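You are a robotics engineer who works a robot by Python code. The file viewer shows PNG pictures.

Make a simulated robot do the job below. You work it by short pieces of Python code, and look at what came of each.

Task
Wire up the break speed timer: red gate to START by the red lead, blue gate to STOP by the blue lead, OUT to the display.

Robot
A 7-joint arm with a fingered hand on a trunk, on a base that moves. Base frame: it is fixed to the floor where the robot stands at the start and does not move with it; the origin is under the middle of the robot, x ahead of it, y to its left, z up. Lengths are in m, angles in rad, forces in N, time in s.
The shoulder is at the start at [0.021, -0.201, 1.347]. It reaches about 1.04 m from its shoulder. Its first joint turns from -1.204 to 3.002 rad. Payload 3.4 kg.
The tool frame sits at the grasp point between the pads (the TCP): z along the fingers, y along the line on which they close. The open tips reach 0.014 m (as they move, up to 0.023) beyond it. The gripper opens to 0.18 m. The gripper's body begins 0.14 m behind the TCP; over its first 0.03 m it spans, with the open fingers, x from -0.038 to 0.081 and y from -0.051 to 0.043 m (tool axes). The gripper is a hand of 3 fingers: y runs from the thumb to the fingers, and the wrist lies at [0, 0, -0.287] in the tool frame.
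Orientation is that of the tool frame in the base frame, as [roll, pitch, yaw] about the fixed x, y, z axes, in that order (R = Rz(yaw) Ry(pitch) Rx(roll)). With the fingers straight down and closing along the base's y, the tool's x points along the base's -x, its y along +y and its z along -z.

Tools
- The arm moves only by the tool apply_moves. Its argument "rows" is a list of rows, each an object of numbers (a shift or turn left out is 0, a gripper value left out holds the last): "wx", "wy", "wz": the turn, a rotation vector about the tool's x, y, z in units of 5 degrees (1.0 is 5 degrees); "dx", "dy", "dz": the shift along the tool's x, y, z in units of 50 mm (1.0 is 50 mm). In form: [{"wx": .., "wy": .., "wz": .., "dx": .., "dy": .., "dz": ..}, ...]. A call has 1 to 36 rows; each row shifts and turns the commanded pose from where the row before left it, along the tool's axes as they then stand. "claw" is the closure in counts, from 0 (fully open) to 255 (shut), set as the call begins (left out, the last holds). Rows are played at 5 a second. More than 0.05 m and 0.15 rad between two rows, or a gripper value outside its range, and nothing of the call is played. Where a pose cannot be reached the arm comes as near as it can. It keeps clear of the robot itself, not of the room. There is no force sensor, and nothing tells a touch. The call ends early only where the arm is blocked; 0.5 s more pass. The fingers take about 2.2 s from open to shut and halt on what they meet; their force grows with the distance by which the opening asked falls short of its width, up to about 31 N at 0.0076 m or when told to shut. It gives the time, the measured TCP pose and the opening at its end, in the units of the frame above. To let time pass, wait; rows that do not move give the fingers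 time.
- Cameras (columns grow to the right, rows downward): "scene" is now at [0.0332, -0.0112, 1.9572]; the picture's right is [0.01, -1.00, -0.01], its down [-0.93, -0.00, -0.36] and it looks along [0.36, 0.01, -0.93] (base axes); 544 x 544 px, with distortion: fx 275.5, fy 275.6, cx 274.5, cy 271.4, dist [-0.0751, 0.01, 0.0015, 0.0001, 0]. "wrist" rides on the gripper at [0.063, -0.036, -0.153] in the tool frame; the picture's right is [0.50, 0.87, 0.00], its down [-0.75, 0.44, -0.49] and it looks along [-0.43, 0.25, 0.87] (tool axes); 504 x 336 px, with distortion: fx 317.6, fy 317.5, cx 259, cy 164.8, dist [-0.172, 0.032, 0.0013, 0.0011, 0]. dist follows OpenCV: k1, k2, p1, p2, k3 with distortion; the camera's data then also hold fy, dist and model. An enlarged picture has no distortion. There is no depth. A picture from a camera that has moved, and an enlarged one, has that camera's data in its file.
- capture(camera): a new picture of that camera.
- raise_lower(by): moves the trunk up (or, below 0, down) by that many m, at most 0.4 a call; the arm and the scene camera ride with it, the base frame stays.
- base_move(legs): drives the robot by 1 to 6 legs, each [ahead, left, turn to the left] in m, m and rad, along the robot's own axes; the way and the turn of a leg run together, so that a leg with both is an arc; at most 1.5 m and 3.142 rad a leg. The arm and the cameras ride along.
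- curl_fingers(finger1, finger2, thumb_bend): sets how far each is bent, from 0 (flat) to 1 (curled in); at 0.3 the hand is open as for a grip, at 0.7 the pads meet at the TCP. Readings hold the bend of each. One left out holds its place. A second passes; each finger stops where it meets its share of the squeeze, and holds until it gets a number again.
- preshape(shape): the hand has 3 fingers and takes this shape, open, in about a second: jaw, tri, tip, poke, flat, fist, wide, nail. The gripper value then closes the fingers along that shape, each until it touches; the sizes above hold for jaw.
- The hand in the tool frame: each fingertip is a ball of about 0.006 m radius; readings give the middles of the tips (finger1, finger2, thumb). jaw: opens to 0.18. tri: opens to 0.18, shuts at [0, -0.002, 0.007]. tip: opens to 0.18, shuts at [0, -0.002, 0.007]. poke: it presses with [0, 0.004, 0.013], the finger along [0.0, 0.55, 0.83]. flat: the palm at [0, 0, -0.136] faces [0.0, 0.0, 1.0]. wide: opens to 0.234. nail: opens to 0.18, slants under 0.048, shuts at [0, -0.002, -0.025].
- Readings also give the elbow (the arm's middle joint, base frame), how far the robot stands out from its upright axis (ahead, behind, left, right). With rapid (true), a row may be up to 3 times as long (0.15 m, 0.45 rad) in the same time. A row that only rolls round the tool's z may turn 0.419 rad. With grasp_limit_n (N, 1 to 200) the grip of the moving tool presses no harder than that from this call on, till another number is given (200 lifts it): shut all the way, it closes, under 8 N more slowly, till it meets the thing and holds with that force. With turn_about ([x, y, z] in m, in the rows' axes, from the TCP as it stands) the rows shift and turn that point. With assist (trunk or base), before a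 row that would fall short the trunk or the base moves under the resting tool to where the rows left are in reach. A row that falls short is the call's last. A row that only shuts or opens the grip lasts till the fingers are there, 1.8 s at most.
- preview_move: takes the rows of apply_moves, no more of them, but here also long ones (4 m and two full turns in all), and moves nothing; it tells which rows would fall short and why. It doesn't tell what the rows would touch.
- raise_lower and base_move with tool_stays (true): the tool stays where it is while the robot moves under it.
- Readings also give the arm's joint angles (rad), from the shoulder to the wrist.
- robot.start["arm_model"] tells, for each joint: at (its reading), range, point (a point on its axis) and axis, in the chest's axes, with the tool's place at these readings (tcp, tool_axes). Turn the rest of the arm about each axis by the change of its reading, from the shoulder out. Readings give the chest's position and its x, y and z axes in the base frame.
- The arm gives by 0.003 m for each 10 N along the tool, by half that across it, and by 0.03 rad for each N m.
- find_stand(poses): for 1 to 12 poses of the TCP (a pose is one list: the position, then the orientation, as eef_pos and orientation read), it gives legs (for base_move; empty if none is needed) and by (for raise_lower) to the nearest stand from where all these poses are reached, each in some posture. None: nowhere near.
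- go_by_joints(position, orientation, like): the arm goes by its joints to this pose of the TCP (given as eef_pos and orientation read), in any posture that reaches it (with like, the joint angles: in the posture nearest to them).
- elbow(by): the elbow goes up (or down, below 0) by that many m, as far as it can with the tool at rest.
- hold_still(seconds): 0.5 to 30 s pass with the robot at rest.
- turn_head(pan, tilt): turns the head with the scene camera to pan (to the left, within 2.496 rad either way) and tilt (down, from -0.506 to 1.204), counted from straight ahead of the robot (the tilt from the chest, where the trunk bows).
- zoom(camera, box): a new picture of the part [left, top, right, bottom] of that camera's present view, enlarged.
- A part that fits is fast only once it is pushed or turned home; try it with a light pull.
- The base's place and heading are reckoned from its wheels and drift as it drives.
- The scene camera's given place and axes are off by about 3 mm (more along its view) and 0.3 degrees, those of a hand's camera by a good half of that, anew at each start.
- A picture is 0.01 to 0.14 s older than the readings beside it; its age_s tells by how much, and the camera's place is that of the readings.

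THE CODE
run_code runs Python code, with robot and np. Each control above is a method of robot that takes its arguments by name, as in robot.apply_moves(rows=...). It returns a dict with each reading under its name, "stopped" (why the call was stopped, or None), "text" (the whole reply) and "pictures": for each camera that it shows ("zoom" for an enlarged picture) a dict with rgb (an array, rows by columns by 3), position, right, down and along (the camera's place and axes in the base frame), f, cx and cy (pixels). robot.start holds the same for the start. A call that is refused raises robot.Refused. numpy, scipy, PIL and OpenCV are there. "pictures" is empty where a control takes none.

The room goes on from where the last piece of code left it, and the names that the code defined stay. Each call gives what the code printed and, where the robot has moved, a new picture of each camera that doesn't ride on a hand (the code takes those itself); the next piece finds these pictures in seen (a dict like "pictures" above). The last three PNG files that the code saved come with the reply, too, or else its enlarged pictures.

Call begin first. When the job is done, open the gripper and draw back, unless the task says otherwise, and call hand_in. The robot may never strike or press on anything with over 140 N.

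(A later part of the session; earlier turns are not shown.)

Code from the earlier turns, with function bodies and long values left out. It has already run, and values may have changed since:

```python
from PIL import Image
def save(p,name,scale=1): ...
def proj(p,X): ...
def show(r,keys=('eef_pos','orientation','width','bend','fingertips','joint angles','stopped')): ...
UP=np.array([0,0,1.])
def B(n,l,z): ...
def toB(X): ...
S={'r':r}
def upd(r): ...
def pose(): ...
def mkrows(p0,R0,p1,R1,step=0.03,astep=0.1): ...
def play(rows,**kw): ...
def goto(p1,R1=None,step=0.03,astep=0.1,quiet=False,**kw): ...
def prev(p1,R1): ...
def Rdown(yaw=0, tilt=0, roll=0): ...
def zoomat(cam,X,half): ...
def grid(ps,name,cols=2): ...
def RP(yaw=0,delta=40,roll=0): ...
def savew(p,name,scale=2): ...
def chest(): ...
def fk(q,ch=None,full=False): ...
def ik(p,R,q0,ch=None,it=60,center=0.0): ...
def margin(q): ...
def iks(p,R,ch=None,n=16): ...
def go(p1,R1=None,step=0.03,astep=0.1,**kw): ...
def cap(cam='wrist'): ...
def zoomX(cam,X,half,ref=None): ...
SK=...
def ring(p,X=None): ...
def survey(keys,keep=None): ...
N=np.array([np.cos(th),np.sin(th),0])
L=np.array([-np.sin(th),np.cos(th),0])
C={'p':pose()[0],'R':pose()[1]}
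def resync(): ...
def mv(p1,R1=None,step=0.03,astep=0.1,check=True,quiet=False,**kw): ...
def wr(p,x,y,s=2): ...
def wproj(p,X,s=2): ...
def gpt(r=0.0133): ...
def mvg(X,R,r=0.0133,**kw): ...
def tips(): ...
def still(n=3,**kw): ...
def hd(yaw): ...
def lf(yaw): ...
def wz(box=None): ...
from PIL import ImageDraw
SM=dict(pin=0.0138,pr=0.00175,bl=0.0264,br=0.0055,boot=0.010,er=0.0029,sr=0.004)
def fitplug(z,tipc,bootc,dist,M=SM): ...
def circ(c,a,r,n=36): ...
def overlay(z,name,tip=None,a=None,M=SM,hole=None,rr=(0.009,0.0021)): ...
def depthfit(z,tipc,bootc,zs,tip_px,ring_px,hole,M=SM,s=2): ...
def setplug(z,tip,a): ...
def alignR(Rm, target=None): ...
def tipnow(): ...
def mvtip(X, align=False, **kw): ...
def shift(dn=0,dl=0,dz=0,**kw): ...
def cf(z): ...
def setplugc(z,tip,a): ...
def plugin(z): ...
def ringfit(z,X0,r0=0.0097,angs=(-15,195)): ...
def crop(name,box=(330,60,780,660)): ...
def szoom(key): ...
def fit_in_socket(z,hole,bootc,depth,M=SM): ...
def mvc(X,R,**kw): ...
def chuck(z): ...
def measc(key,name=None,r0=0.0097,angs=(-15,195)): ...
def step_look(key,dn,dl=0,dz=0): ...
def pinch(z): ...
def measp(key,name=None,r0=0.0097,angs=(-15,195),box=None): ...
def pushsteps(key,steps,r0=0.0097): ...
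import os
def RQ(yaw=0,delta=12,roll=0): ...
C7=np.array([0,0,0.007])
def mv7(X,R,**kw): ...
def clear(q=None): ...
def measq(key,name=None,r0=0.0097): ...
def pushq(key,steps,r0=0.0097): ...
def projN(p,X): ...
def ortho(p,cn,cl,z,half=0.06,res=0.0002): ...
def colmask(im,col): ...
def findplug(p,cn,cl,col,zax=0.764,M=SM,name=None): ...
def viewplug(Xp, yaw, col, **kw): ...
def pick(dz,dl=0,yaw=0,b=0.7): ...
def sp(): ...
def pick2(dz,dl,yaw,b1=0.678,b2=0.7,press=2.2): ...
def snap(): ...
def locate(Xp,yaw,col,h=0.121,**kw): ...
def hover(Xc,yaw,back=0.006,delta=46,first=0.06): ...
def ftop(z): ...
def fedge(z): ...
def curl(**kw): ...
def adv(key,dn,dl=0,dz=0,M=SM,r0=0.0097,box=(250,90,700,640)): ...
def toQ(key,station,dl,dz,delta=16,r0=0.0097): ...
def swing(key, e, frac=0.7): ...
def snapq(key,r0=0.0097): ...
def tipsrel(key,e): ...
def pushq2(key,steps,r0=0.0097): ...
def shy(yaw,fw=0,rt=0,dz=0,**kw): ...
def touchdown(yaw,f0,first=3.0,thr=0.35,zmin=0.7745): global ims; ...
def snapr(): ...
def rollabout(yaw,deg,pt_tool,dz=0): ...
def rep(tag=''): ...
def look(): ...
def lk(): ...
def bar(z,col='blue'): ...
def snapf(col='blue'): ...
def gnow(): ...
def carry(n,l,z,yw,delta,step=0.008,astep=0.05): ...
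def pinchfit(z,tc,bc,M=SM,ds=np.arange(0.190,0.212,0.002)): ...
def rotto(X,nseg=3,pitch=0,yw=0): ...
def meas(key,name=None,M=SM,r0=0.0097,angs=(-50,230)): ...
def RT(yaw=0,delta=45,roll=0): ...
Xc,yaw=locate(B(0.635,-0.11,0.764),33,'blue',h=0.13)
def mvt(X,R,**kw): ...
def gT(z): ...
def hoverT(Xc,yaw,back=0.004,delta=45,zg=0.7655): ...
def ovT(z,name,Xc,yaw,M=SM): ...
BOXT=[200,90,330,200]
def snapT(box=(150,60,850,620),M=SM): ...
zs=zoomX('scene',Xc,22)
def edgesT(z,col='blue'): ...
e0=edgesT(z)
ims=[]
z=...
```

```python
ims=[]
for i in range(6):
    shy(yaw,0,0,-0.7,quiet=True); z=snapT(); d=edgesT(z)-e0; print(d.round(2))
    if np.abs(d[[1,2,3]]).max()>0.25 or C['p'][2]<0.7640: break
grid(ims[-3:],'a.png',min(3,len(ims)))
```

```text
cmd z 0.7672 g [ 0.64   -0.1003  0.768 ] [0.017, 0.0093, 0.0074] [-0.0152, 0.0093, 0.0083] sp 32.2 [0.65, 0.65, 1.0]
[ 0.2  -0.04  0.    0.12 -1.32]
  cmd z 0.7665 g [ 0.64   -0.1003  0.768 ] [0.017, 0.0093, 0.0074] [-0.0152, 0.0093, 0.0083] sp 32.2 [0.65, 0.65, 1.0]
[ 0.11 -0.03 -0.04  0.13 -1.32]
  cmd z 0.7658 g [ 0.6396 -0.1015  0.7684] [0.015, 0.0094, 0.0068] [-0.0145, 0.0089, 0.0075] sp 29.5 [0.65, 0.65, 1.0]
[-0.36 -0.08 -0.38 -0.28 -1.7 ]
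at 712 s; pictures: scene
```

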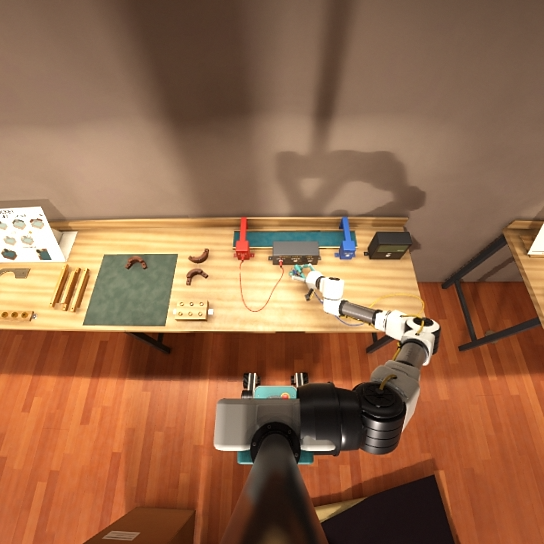

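```python
shy(yaw,0,0,0.8,quiet=True); ims=[]; z=snapT(); savew(z,'a.png')
```

```text
cmd z 0.7666 g [ 0.6417 -0.1005  0.768 ] [0.0153, 0.008, 0.0073] [-0.0151, 0.008, 0.0082] sp 30.4 [0.65, 0.65, 1.0]
at 713 s; pictures: scene, a.png
```

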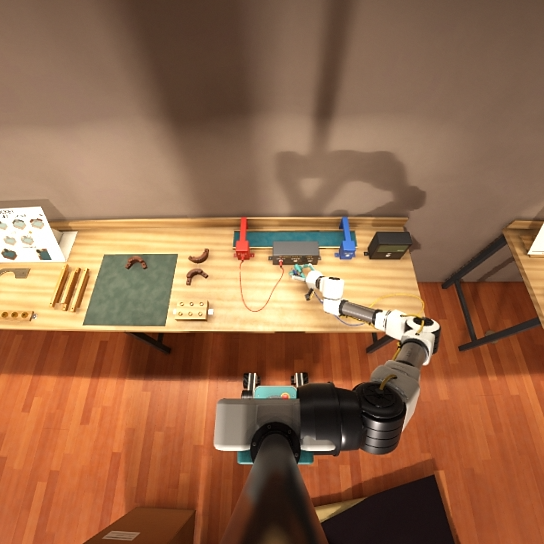

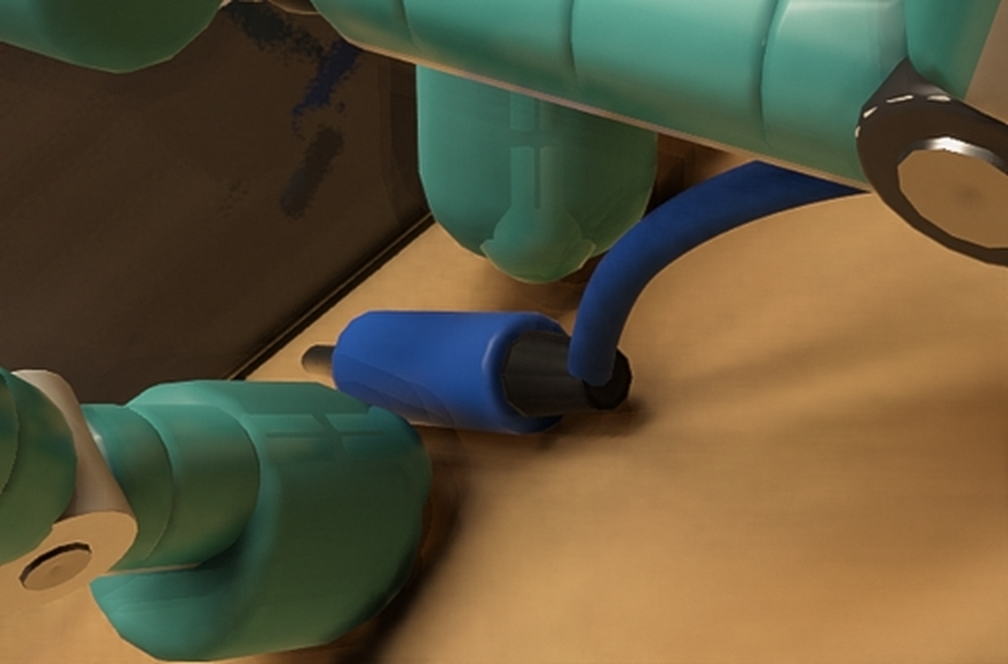

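```python
def pinchfit(z,tc,bc,M=SM,ds=np.arange(0.196,0.214,0.002),idx=(0,1)):
    p,R=z['pose']; t=np.array(S['r']['fingertips']); g=chuck(z)+R@((t[idx[0]]+t[idx[1]])/2-C7)
    for d in ds:
        tip,a=fitplug(z,tc,bc,d,M); s=(tip-g)@a; off=tip-a*s-g; lf=np.cross(UP,a); lf/=np.linalg.norm(lf)
        print(round(d,3),'tip',toB(tip).round(4),'yaw,pitch',np.degrees([np.arctan2(a@L,a@N),np.arcsin(a[2])]).round(1),'s',round(s*1000,1),'axis-pinch left,up',round(off@lf*1000,1),round(off[2]*1000,1))
pinchfit(z,(318,360),(607,378))
```

```text
0.196 tip [ 0.6593 -0.0827  0.7686] yaw,pitch [36.3 -1. ] s 23.3 axis-pinch left,up 3.8 0.6
0.198 tip [ 0.6611 -0.0821  0.7678] yaw,pitch [36.6 -0.6] s 25.0 axis-pinch left,up 3.2 -0.4
0.2 tip [ 0.6628 -0.0815  0.767 ] yaw,pitch [36.8 -0.2] s 26.8 axis-pinch left,up 2.5 -1.3
0.202 tip [ 0.6645 -0.0809  0.7662] yaw,pitch [37.1  0.1] s 28.5 axis-pinch left,up 1.8 -2.3
0.204 tip [ 0.6662 -0.0804  0.7654] yaw,pitch [37.4  0.5] s 30.2 axis-pinch left,up 1.0 -3.4
0.206 tip [ 0.668  -0.0798  0.7646] yaw,pitch [37.6  0.9] s 31.9 axis-pinch left,up 0.3 -4.4
0.208 tip [ 0.6697 -0.0792  0.7637] yaw,pitch [37.9  1.3] s 33.5 axis-pinch left,up -0.4 -5.5
0.21 tip [ 0.6714 -0.0786  0.7629] yaw,pitch [38.2  1.7] s 35.2 axis-pinch left,up -1.2 -6.6
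0.212 tip [ 0.6731 -0.078   0.7621] yaw,pitch [38.5  2.1] s 36.8 axis-pinch left,up -2.0 -7.7
at 713 s; pictures: none, as the robot has not moved
```

```python
ims=[]; bx=(230,150,700,560)
shy(yaw,0.5,-1.4,0.2,quiet=True)
for b in (0.662,0.672,0.682,0.692):
    curl(finger1=b,finger2=b); z=snapT(bx)
grid(ims,'a.png',4)
```

```text
cmd z 0.7668 g [ 0.6407 -0.1001  0.7679] [0.0129, 0.0078, 0.0088] [-0.0114, 0.007, 0.0069] sp 24.4 [0.66, 0.67, 1.0]
  cmd z 0.7668 g [ 0.6393 -0.1013  0.7689] [0.0148, 0.0082, 0.0094] [-0.0112, 0.0074, 0.0078] sp 26.1 [0.65, 0.66, 1.0]
  cmd z 0.7668 g [ 0.6409 -0.0997  0.7692] [0.0091, 0.0059, 0.0069] [-0.0101, 0.0061, 0.0069] sp 19.2 [0.68, 0.68, 1.0]
  cmd z 0.7668 g [ 0.6403 -0.1009  0.7698] [0.0104, 0.0067, 0.0077] [-0.0114, 0.007, 0.0085] sp 21.8 [0.67, 0.67, 1.0]
at 718 s; pictures: scene, a.png
```

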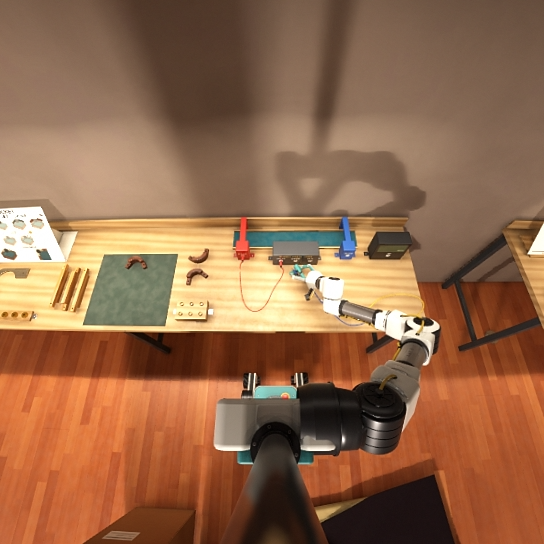

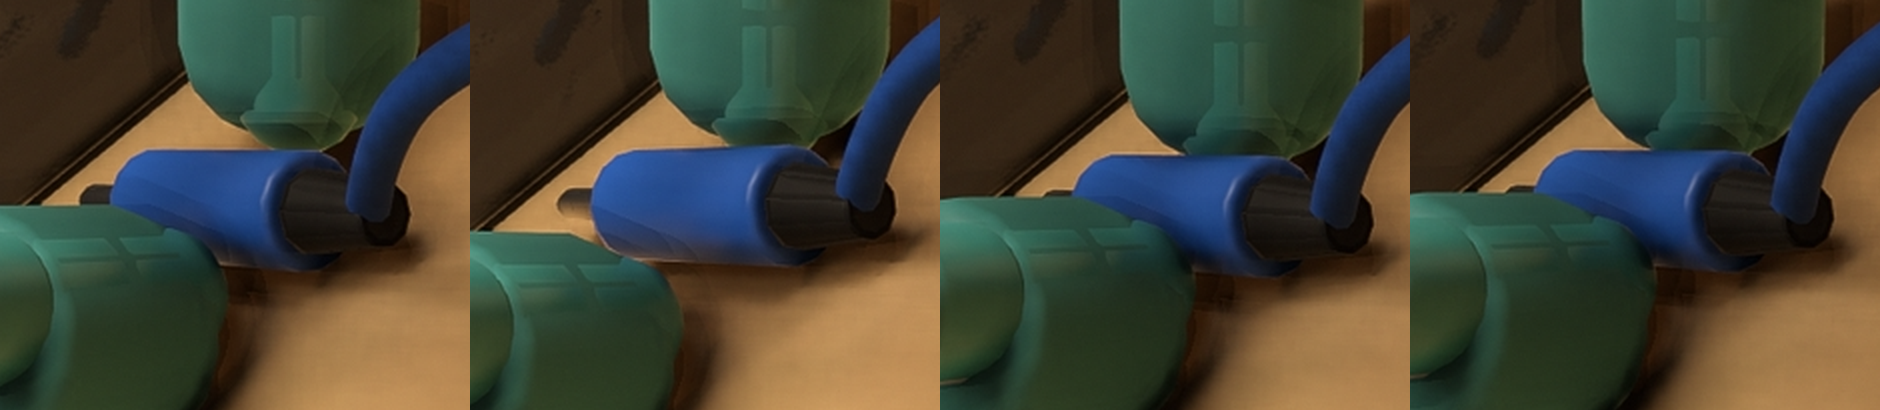

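```python
ims=[]
shy(yaw,0,0,2.5,step=0.0012,quiet=True); snapT(bx)
shy(yaw,0,0,2.5,step=0.0012,quiet=True); snapT(bx)
shy(yaw,0,0,5,step=0.002,quiet=True); snapT(bx)
upd(robot.hold_still(seconds=1.0)); z=snapT(bx)
grid(ims,'a.png',4)
```

```text
cmd z 0.7693 g [ 0.6389 -0.0988  0.7713] [0.0111, 0.0058, 0.0082] [-0.0105, 0.0059, 0.0075] sp 21.6 [0.67, 0.67, 1.0]
  cmd z 0.7718 g [ 0.64   -0.1     0.7727] [0.0111, 0.0058, 0.0082] [-0.0105, 0.0059, 0.0075] sp 21.6 [0.67, 0.67, 1.0]
  cmd z 0.7768 g [ 0.6412 -0.0999  0.7775] [0.0111, 0.0058, 0.0082] [-0.0105, 0.0059, 0.0075] sp 21.6 [0.67, 0.67, 1.0]
  cmd z 0.7768 g [ 0.6412 -0.0996  0.7777] [0.0111, 0.0058, 0.0082] [-0.0105, 0.0059, 0.0075] sp 21.6 [0.67, 0.67, 1.0]
at 722 s; pictures: scene, a.png
```

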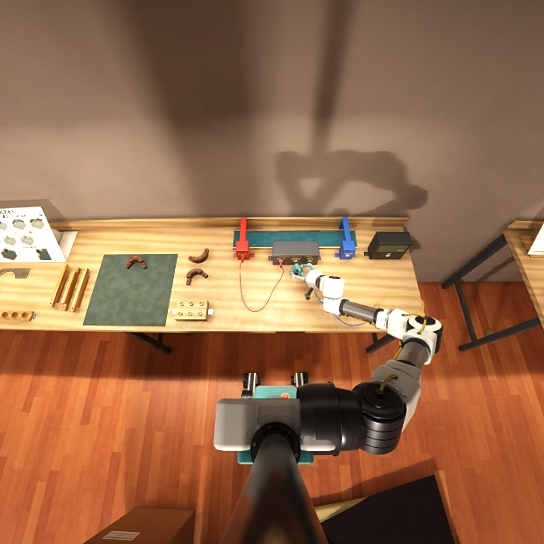

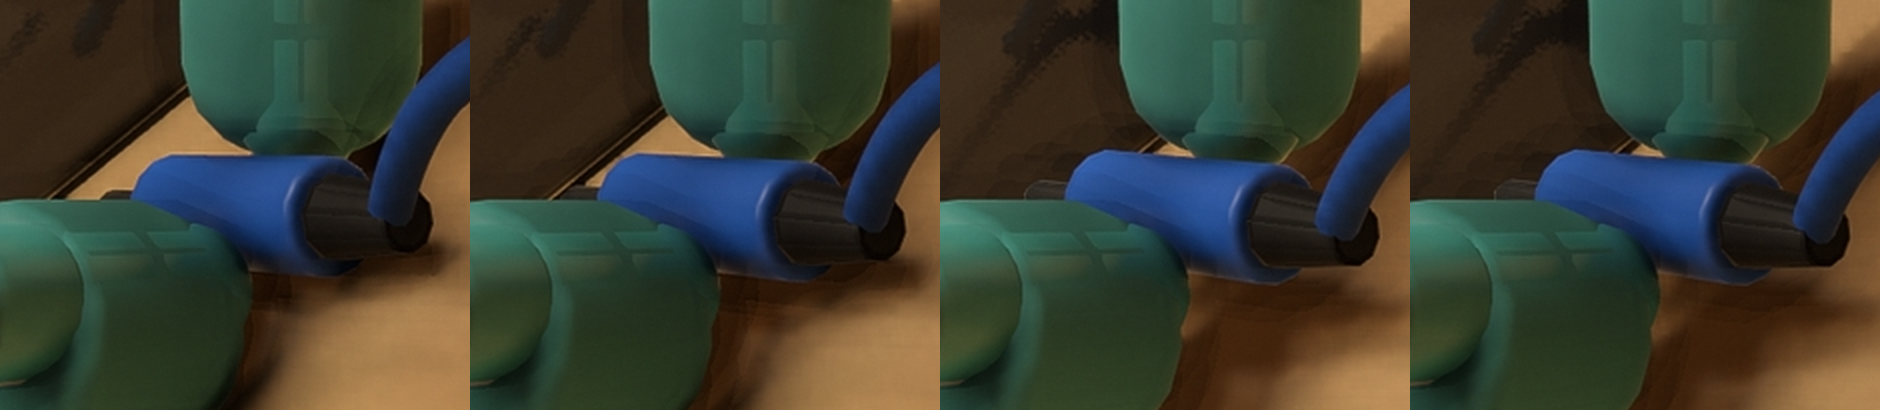

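```python
ims=[]
still(2,grasp_limit_n=12); snapT(bx)
b=pose()[0]-C['p']
mvt(B(0.632,-0.0995,0.792)-b,RT(18,46),step=0.01,astep=0.07); snapT(bx)
mvt(B(0.634,-0.0995,0.8075)-b,RT(0,48),step=0.01,astep=0.07); z=snapT(bx)
grid(ims,'b.png',3); savew(z,'a.png'); print(clear(),tips())
zs=zoomX('scene',SK['STOP']-N*0.03,22); save(zs,'c.png',2)
```

```text
cmd z 0.7768 g [ 0.6411 -0.0996  0.7777] [0.0111, 0.0058, 0.0082] [-0.0105, 0.0059, 0.0075] sp 21.6 [0.67, 0.67, 1.0]
at [ 0.622  -0.1026  0.7923] err mm [-0.8  4.9  0.1] ang [0.05 0.04 0.09] q [ 0.66  0.72 -1.46  1.7   0.01 -0.76  1.25] w 0.0515
  cmd z 0.7922 g [ 0.631  -0.0997  0.7926] [0.0111, 0.0058, 0.0082] [-0.0105, 0.0059, 0.0075] sp 21.6 [0.67, 0.67, 1.0]
at [ 0.6221 -0.0983  0.8075] err mm [-2.3  6.1 -0.6] ang [0.46 0.26 0.56] q [ 0.65  0.6  -1.41  1.73  0.01 -1.12  1.43] w 0.0516
  cmd z 0.8081 g [ 0.6334 -0.1001  0.8086] [0.0096, 0.0052, 0.0077] [-0.0102, 0.0063, 0.0074] sp 19.8 [0.68, 0.67, 1.0]
{'block': array([ 0.382, -0.086,  0.981]), 'ax6': array([ 0.74, -0.14,  0.66]), 'wrist': array([ 0.43 , -0.095,  1.024]), 'fore': array([ 0.29 , -0.302,  1.038]), 'elbow': array([ 0.228, -0.39 ,  1.088])} [[ 0.631  -0.0886  0.8053]
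 [ 0.6318 -0.1084  0.8061]
 [ 0.6369 -0.0989  0.8715]]
at 726 s; pictures: scene, b.png, a.png, c.png
```

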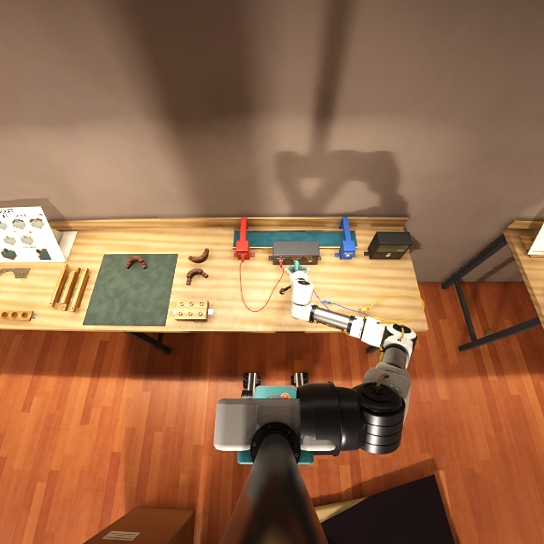

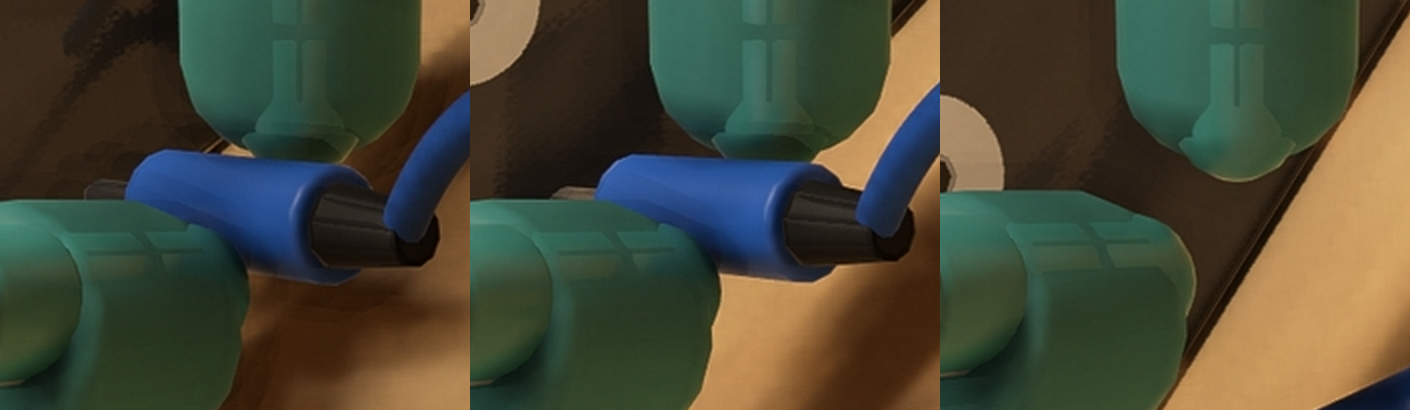

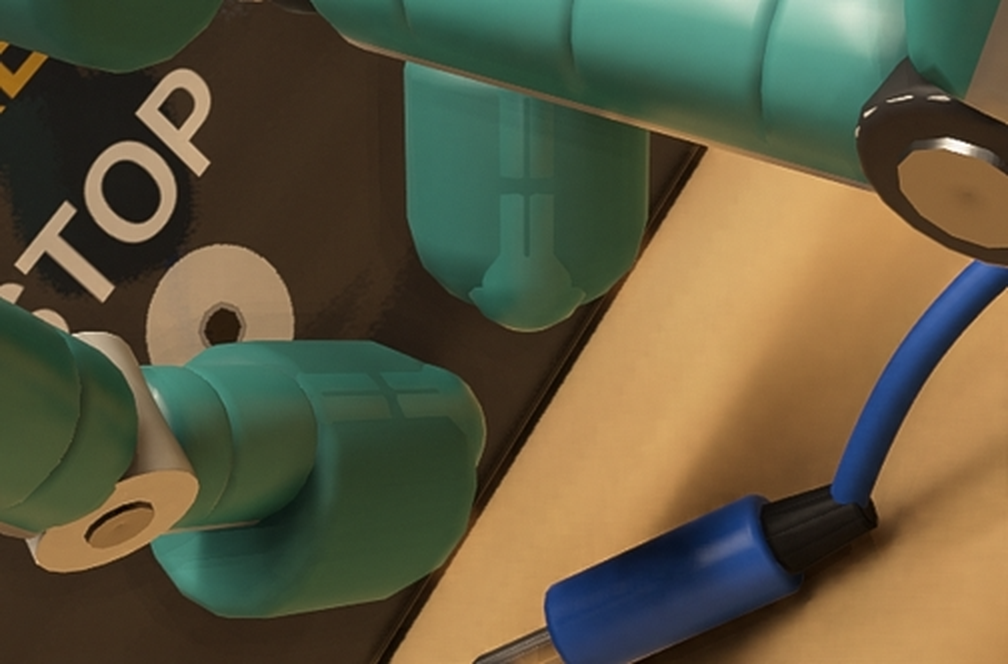

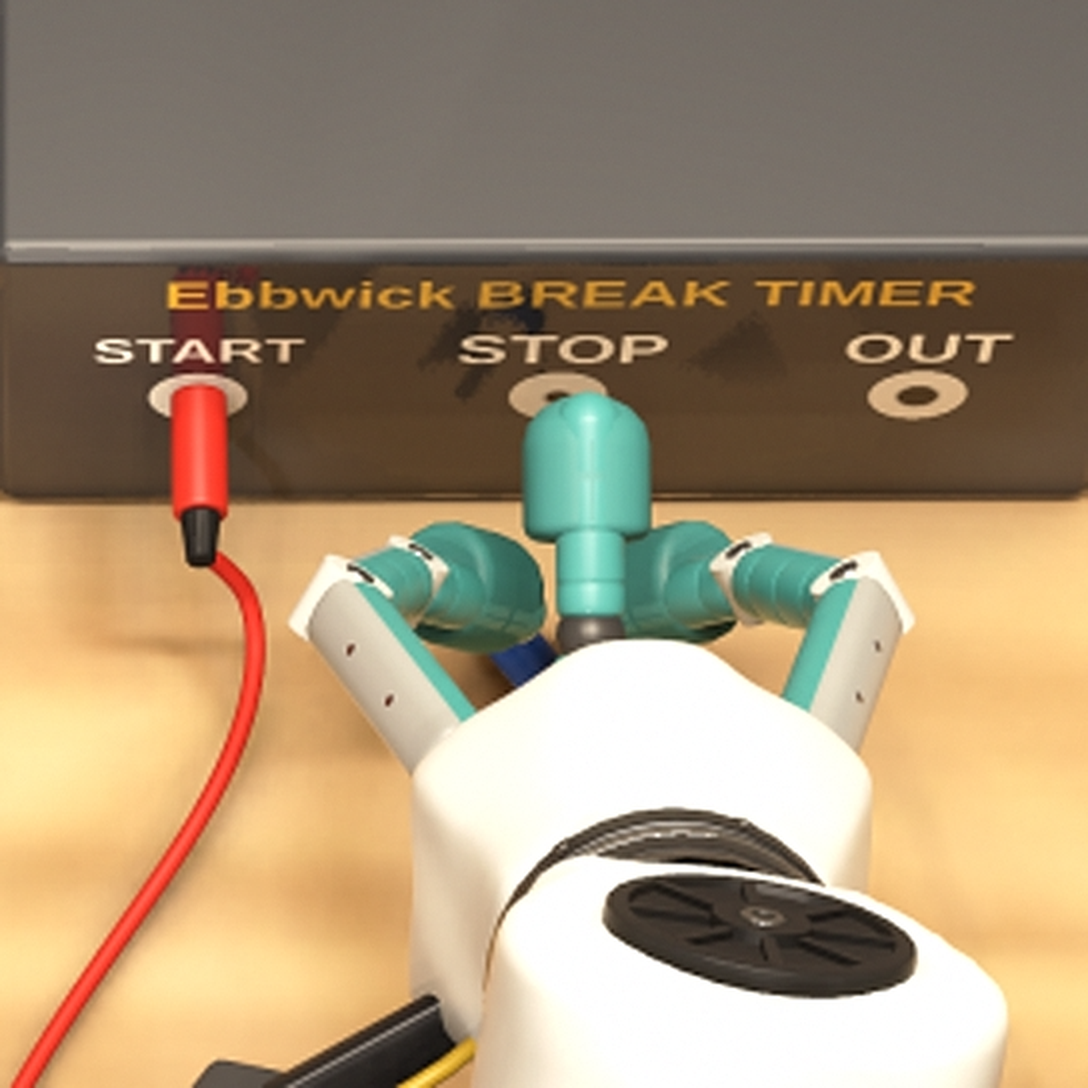

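```python
upd(robot.hold_still(seconds=1.0)); rep()
still(1,grasp_limit_n=200); curl(finger1=0.652,finger2=0.652); rep()
shift(-10,0,60,step=0.015)
mv7(B(0.62,-0.09,0.92),RP(33,70),step=0.03)
Xc,yaw=locate(B(0.632,-0.105,0.764),35,'blue',h=0.13); print(toB(Xc),yaw,clear())
```

```text
fingers [0.68, 0.67, 1.0] [[0.0096, 0.0052, 0.0077], [-0.0102, 0.0063, 0.0074], [-0.0002, 0.0536, -0.0379]] sp 67.2 w 0.0516
 fingers [0.65, 0.65, 1.0] [[0.0162, 0.0092, 0.0071], [-0.0141, 0.0091, 0.0067], [-0.0002, 0.0536, -0.0379]] sp 65.3 w 0.0496
at [ 0.611  -0.0987  0.868 ] err mm [-3.4  5.8 -0.1] ang [0.46 0.08 0.45] q [ 0.7   0.65 -1.38  1.91  0.08 -1.25  1.39] w 0.0496
at [ 0.6156 -0.0862  0.9269] err mm [-2.4  5.1  0.3] ang [ 0.47  0.05 -0.02] q [ 1.31  0.72 -1.69  1.89  1.05 -1.09 -0.33] w 0.0496
at [ 0.6589 -0.0806  0.901 ] err mm [-1.3  4.7  0. ] ang [0.39 0.01 0.4 ] q [ 1.38  0.45 -1.71  1.45  1.38 -1.25 -0.62] w 0.0496
centre [ 0.6378 -0.0965] yaw 36.6 len 0.0271 wid 0.0105
[ 0.6378 -0.0965  0.764 ] 36.621458111001004 {'block': array([ 0.58 , -0.057,  1.186]), 'ax6': array([ 0.86, -0.5 ,  0.04]), 'wrist': array([ 0.637, -0.09 ,  1.189]), 'fore': array([ 0.46 , -0.259,  1.244]), 'elbow': array([ 0.377, -0.336,  1.276])}
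at 735 s; pictures: scene, b.png, a.png
```

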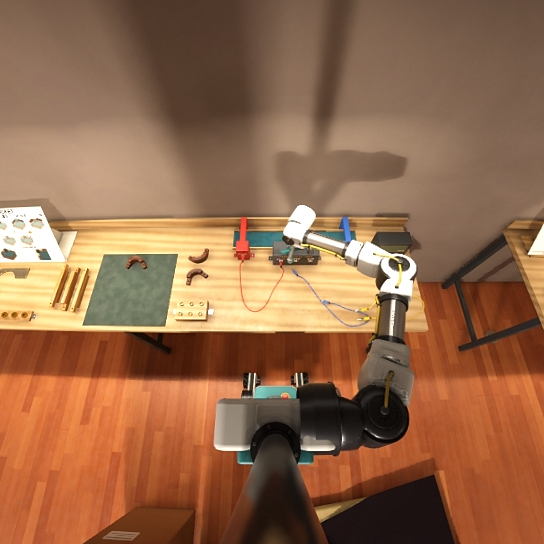

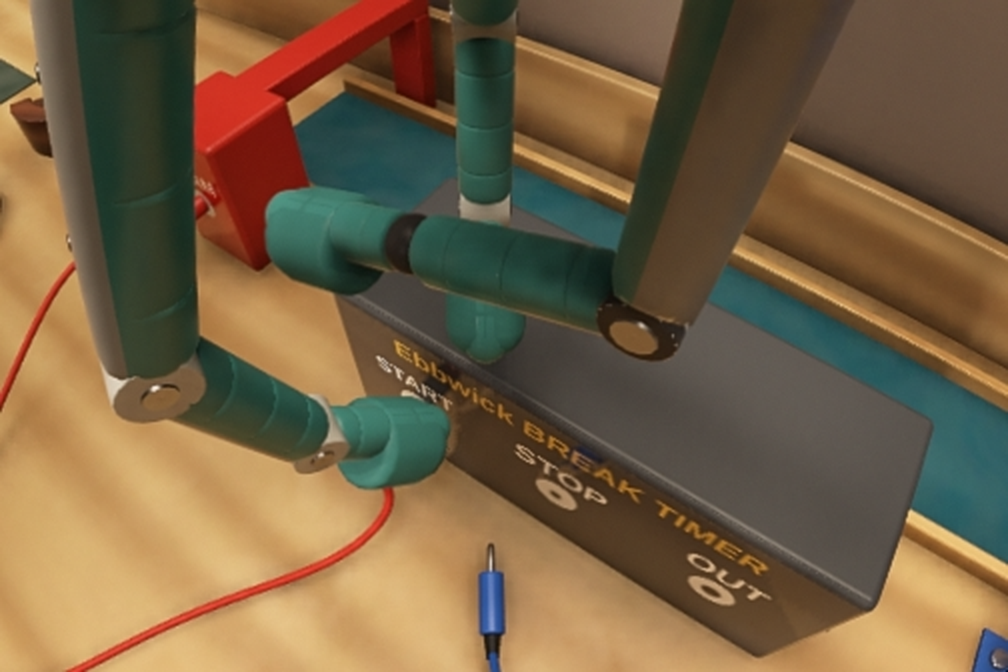

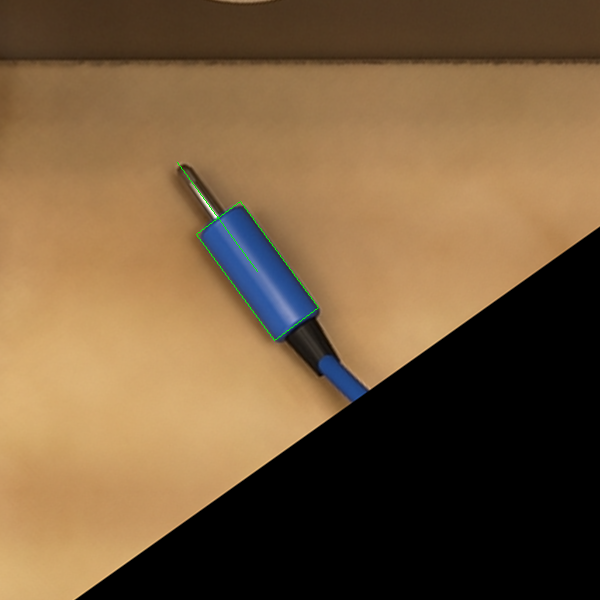

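```python
G,R,z=hoverT(Xc,yaw,back=0.003); still(1,grasp_limit_n=6)
ims=[]; e=toB(G-gT(z))*1000; print(e)
shift(e[0]+0.8,e[1]+0.3,-6,quiet=True); snapT(bx); shy(yaw,0,0,-5,quiet=True); z=snapT(bx); shy(yaw,0,0,(0.7700-C['p'][2])*1000,quiet=True); z=snapT(bx)
savew(z,'a.png')
```

```text
at [ 0.6105 -0.1115  0.8907] err mm [-1.1  4.4 -0.1] ang [0.22 0.08 0.21] q [ 0.76  0.93 -1.38  1.96  0.45 -0.65  0.71] w 0.0495
at [ 0.6147 -0.0981  0.8261] err mm [-3.   6.   0.3] ang [0.14 0.09 0.15] q [ 0.68  0.83 -1.38  1.79  0.35 -0.56  0.73] w 0.0495
at [ 0.6289 -0.1037  0.7826] err mm [-1.7  6.3 -0.9] ang [0.1  0.06 0.09] q [ 0.65  0.77 -1.38  1.64  0.34 -0.46  0.7 ] w 0.0495
[[ 0.6286 -0.0839  0.784 ]
 [ 0.6465 -0.1084  0.7842]
 [ 0.6382 -0.0974  0.8472]] [ 0.6355 -0.0977  0.7838]
[ -0.1647  -0.5546 -18.3171]
  cmd z 0.7775 g [ 0.6371 -0.1006  0.7787] [0.0162, 0.0092, 0.0071] [-0.0141, 0.0091, 0.0067] sp 30.3 [0.65, 0.65, 1.0]
  cmd z 0.7725 g [ 0.6376 -0.0997  0.7723] [0.0162, 0.0092, 0.0071] [-0.0141, 0.0091, 0.0067] sp 30.3 [0.65, 0.65, 1.0]
  cmd z 0.77 g [ 0.6384 -0.1     0.7704] [0.0162, 0.0092, 0.0071] [-0.0141, 0.0091, 0.0067] sp 30.3 [0.65, 0.65, 1.0]
at 744 s; pictures: scene, a.png
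```

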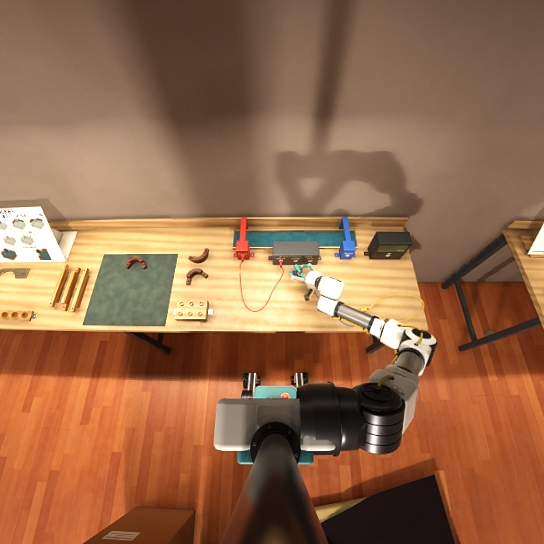

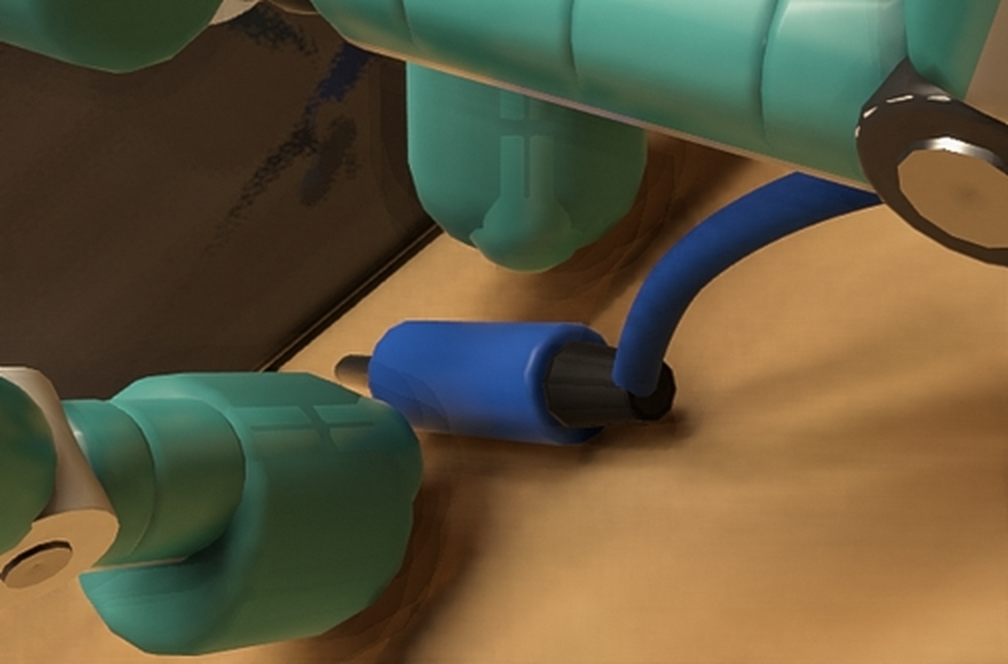

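```python
def lying(z,tc,bc,M=SM,idx=(0,1)):
    best=min((abs(fitplug(z,tc,bc,d,M)[1][2]),d) for d in np.arange(0.18,0.24,0.0001))[1]
    tip,a=fitplug(z,tc,bc,best,M); g=gT(z); s=(tip-g)@a; off=tip-a*s-g; lf=np.cross(UP,a)
    print('d',round(best,4),'yaw',round(np.degrees(np.arctan2(a@L,a@N)),1),'s',round(s*1000,1),'axis - g: left,up',round(off@lf*1000,1),round(off[2]*1000,1),'axis z',tip[2].round(4)); return tip,a
lying(z,(352,370),(651,391))
```

```text
d 0.2006 yaw 36.0 s 26.9 axis - g: left,up 1.2 -4.3 axis z 0.7661
at 744 s; pictures: none, as the robot has not moved
```

```python
ims=[]
shy(yaw,-1.5,-0.9,-1.4,quiet=True); snapT(bx)
for b in (0.662,0.672,0.692):
    curl(finger1=b,finger2=b); z=snapT(bx)
grid(ims,'a.png',4)
```

```text
cmd z 0.7686 g [ 0.6373 -0.1008  0.7697] [0.0162, 0.0092, 0.0071] [-0.0141, 0.0091, 0.0067] sp 30.3 [0.65, 0.65, 1.0]
  cmd z 0.7686 g [ 0.6372 -0.1009  0.7696] [0.0145, 0.0073, 0.0069] [-0.0126, 0.0085, 0.0069] sp 27.1 [0.66, 0.66, 1.0]
  cmd z 0.7686 g [ 0.6372 -0.1008  0.7697] [0.0117, 0.0058, 0.0066] [-0.0123, 0.0071, 0.0078] sp 24.1 [0.67, 0.67, 1.0]
  cmd z 0.7686 g [ 0.6365 -0.1009  0.7703] [0.0099, 0.0053, 0.0077] [-0.0103, 0.0049, 0.0081] sp 20.2 [0.68, 0.67, 1.0]
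at 747 s; pictures: scene, a.png
```

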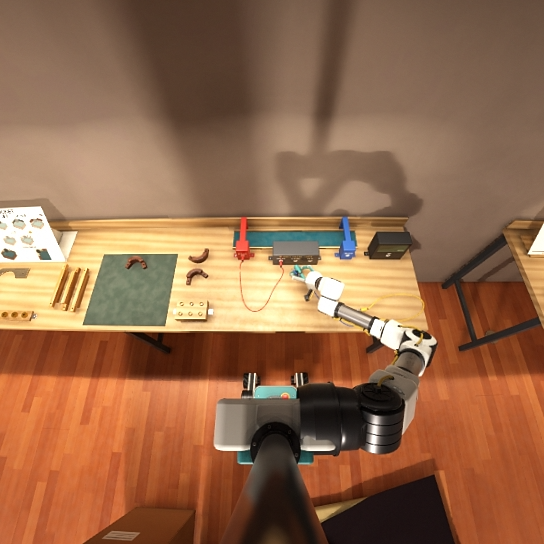

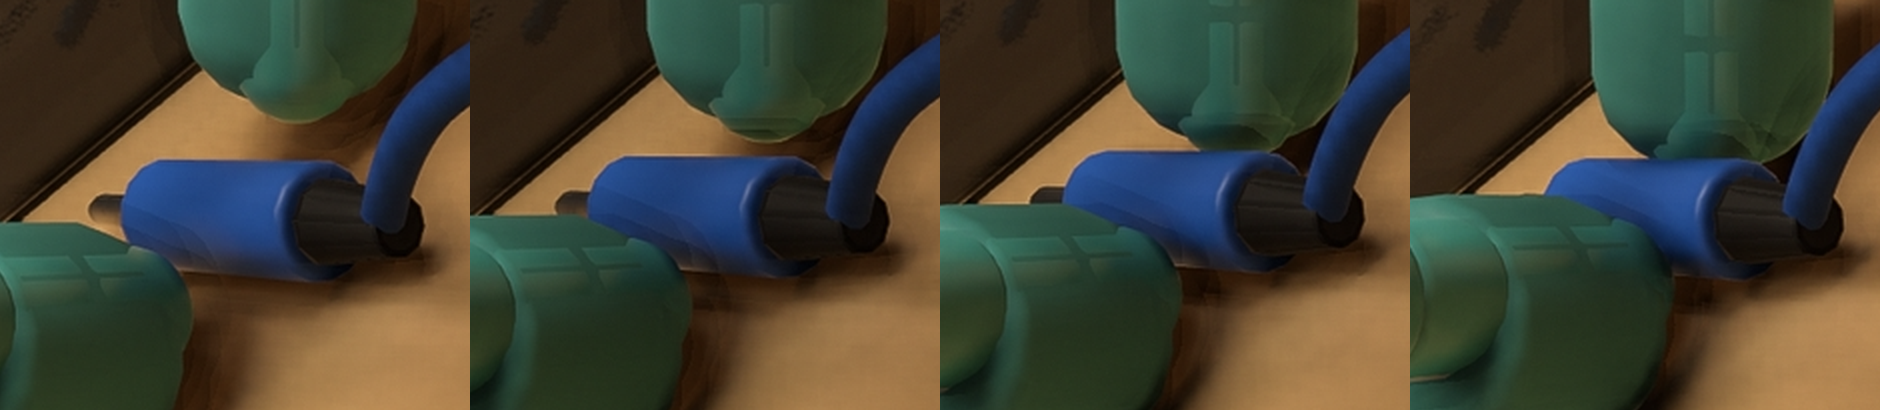

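```python
ims=[]
shy(yaw,0,0,4,step=0.0015,quiet=True,grasp_limit_n=16); snapT(bx)
curl(finger1=0.692,finger2=0.692); snapT(bx)
upd(robot.hold_still(seconds=1.5)); snapT(bx)
upd(robot.hold_still(seconds=1.5)); z=snapT(bx)
grid(ims,'a.png',4)
```

```text
cmd z 0.7726 g [ 0.6363 -0.1003  0.7732] [0.01, 0.0036, 0.008] [-0.0103, 0.0049, 0.0081] sp 20.3 [0.68, 0.68, 1.0]
  cmd z 0.7726 g [ 0.6366 -0.1002  0.7735] [0.0089, 0.0071, 0.0079] [-0.0097, 0.0036, 0.0064] sp 19.0 [0.68, 0.69, 1.0]
  cmd z 0.7726 g [ 0.6365 -0.1002  0.7735] [0.0089, 0.0071, 0.0079] [-0.0097, 0.0036, 0.0064] sp 19.0 [0.68, 0.69, 1.0]
  cmd z 0.7726 g [ 0.6365 -0.1002  0.7735] [0.0089, 0.0071, 0.0079] [-0.0097, 0.0036, 0.0064] sp 19.0 [0.68, 0.69, 1.0]
at 752 s; pictures: scene, a.png
```

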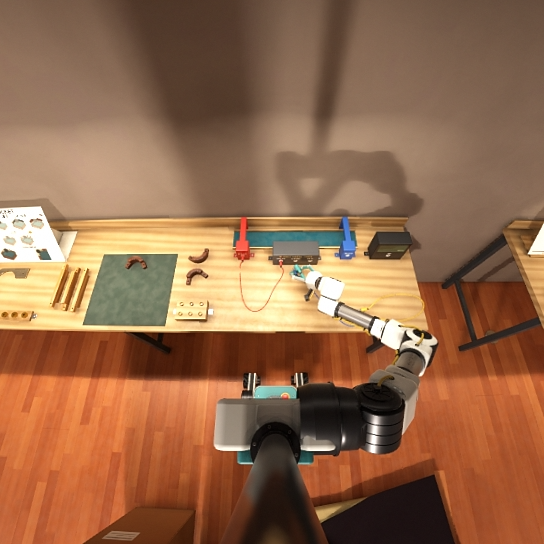

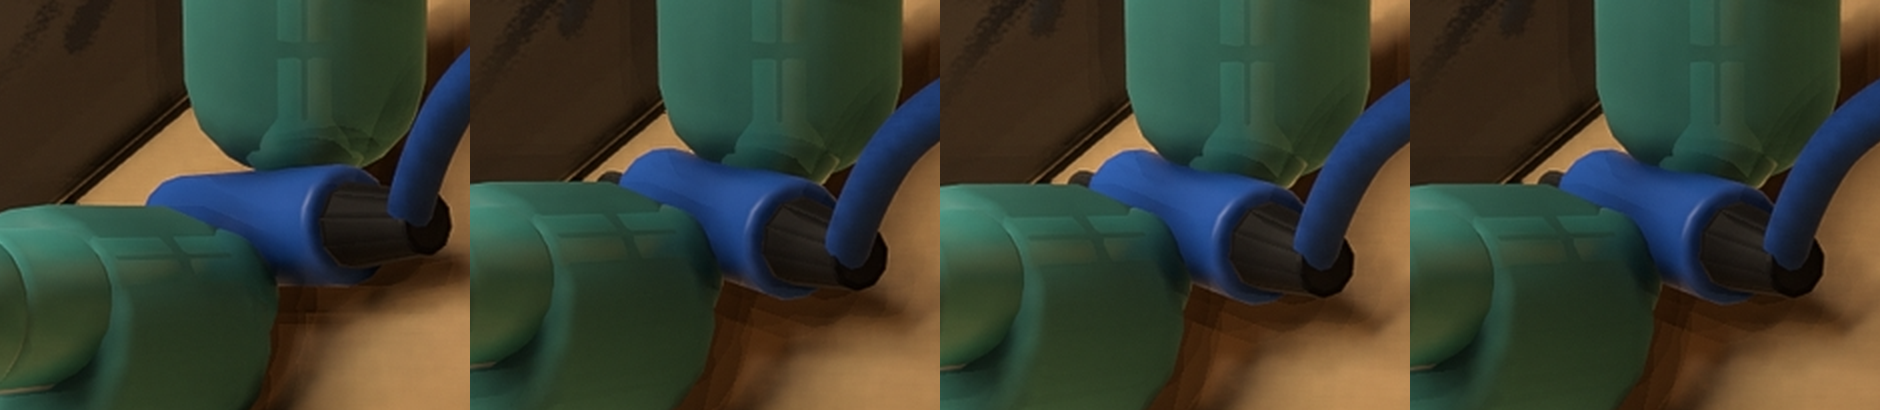

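```python
ims=[]
b=pose()[0]-C['p']
mvt(B(0.634,-0.100,0.778)-b,RT(24,45),step=0.01,astep=0.05,check=False); snapT(bx)
mvt(B(0.634,-0.101,0.781)-b,RT(11,45),step=0.01,astep=0.05,check=False); z=snapT(bx)
grid(ims,'b.png',2); savew(z,'a.png')
zs=zoomX('scene',SK['STOP']-N*0.04-UP*0.02,22); save(zs,'c.png',2)
```

```text
at [ 0.624  -0.1024  0.7788] err mm [-2.4  6.4 -0.2] ang [0.55 0.17 0.45] q [ 0.48  0.68 -1.2   1.66  0.1  -0.65  0.9 ] w 0.0508
  cmd z 0.779 g [ 0.6334 -0.1007  0.779 ] [0.0089, 0.0071, 0.0079] [-0.0097, 0.0036, 0.0064] sp 19.0 [0.68, 0.69, 1.0]
at [ 0.6233 -0.1026  0.7816] err mm [-2.4  5.1 -0.4] ang [0.14 0.19 0.16] q [ 0.41  0.58 -1.13  1.67 -0.08 -0.87  1.1 ] w 0.0509
  cmd z 0.782 g [ 0.6332 -0.102   0.7826] [0.0089, 0.0071, 0.0079] [-0.0097, 0.0036, 0.0064] sp 19.0 [0.68, 0.69, 1.0]
at 755 s; pictures: scene, b.png, a.png, c.png
```

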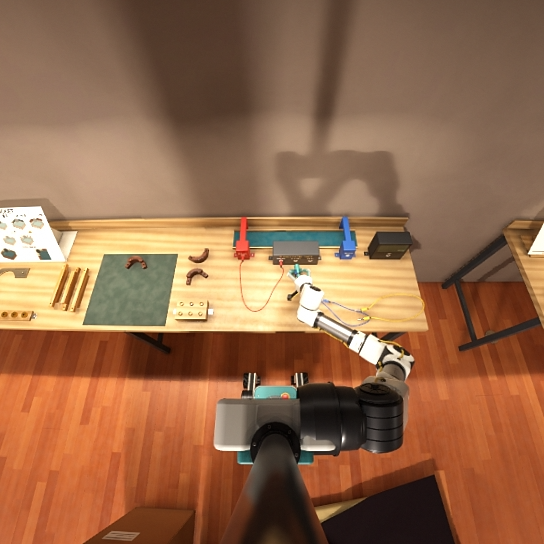

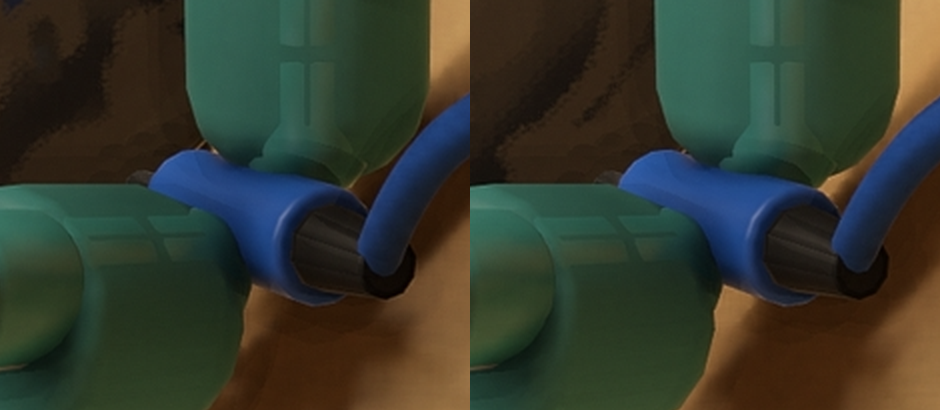

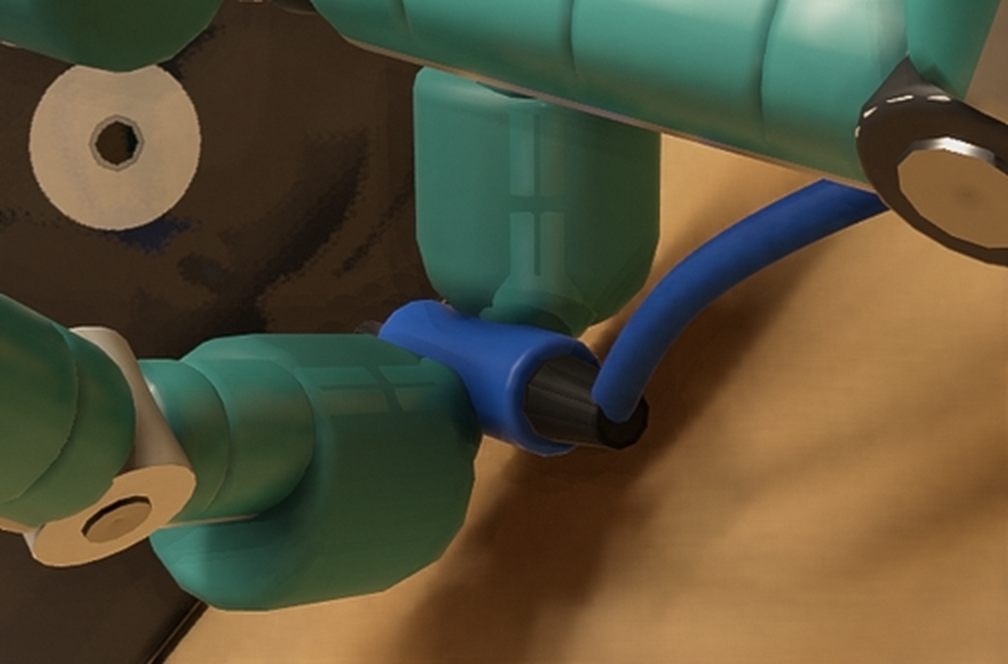

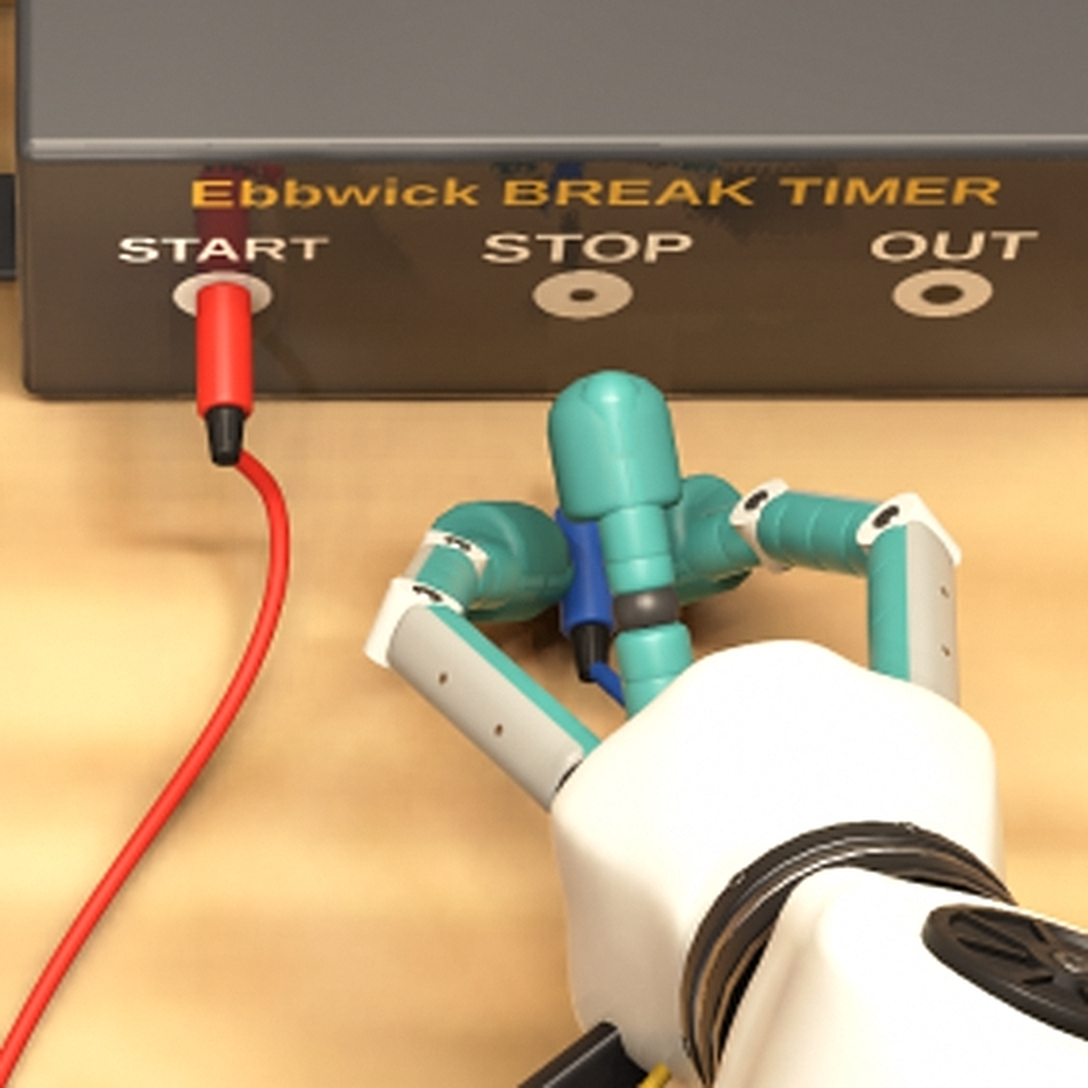

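```python
pinchfit(z,(370,337),(624,421),ds=np.arange(0.198,0.212,0.002))
try:
    H,rad,n=ringfit(z,SK['STOP'],0.0097,(0,360)); print(toB(H),rad,n)
except Exception as ex: print(ex)
off=np.array((582,295))-np.array(proj(zs,H))*2
for d in np.arange(0.198,0.212,0.002):
    tip,a=fitplug(z,(370,337),(624,421),d); print(round(d,3),(np.array(proj(zs,tip-a*0.0502))*2+off).round(),(np.array(proj(zs,tip-a*0.0138))*2+off).round())
tip,a=fitplug(z,(370,337),(624,421),0.204); overlay(z,'a.png',tip,a,hole=H,rr=(rad,0.0021))
```

```text
0.198 tip [ 0.6569 -0.0997  0.7802] yaw,pitch [ 1.2 -0.8] s 24.5 axis-pinch left,up 2.4 -1.1
0.2 tip [ 0.6587 -0.1     0.7793] yaw,pitch [ 1.3 -0.4] s 26.3 axis-pinch left,up 2.0 -2.1
0.202 tip [ 0.6605 -0.1003  0.7785] yaw,pitch [ 1.5 -0.1] s 28.1 axis-pinch left,up 1.5 -3.1
0.204 tip [ 0.6623 -0.1006  0.7776] yaw,pitch [1.7 0.3] s 29.8 axis-pinch left,up 1.1 -4.2
0.206 tip [ 0.664  -0.1009  0.7768] yaw,pitch [1.8 0.7] s 31.5 axis-pinch left,up 0.6 -5.2
0.208 tip [ 0.6658 -0.1012  0.7759] yaw,pitch [2.  1.1] s 33.2 axis-pinch left,up 0.2 -6.3
0.21 tip [ 0.6676 -0.1015  0.7751] yaw,pitch [2.1 1.5] s 34.9 axis-pinch left,up -0.3 -7.4
[ 0.6808 -0.1003  0.8067] 0.009653588440876666 42
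0.198 [589. 695.] [578. 529.]
0.2 [590. 690.] [579. 523.]
0.202 [592. 684.] [581. 517.]
0.204 [594. 678.] [582. 511.]
0.206 [595. 673.] [583. 505.]
0.208 [597. 667.] [584. 499.]
0.21 [598. 661.] [585. 494.]
at 755 s; pictures: a.png
```

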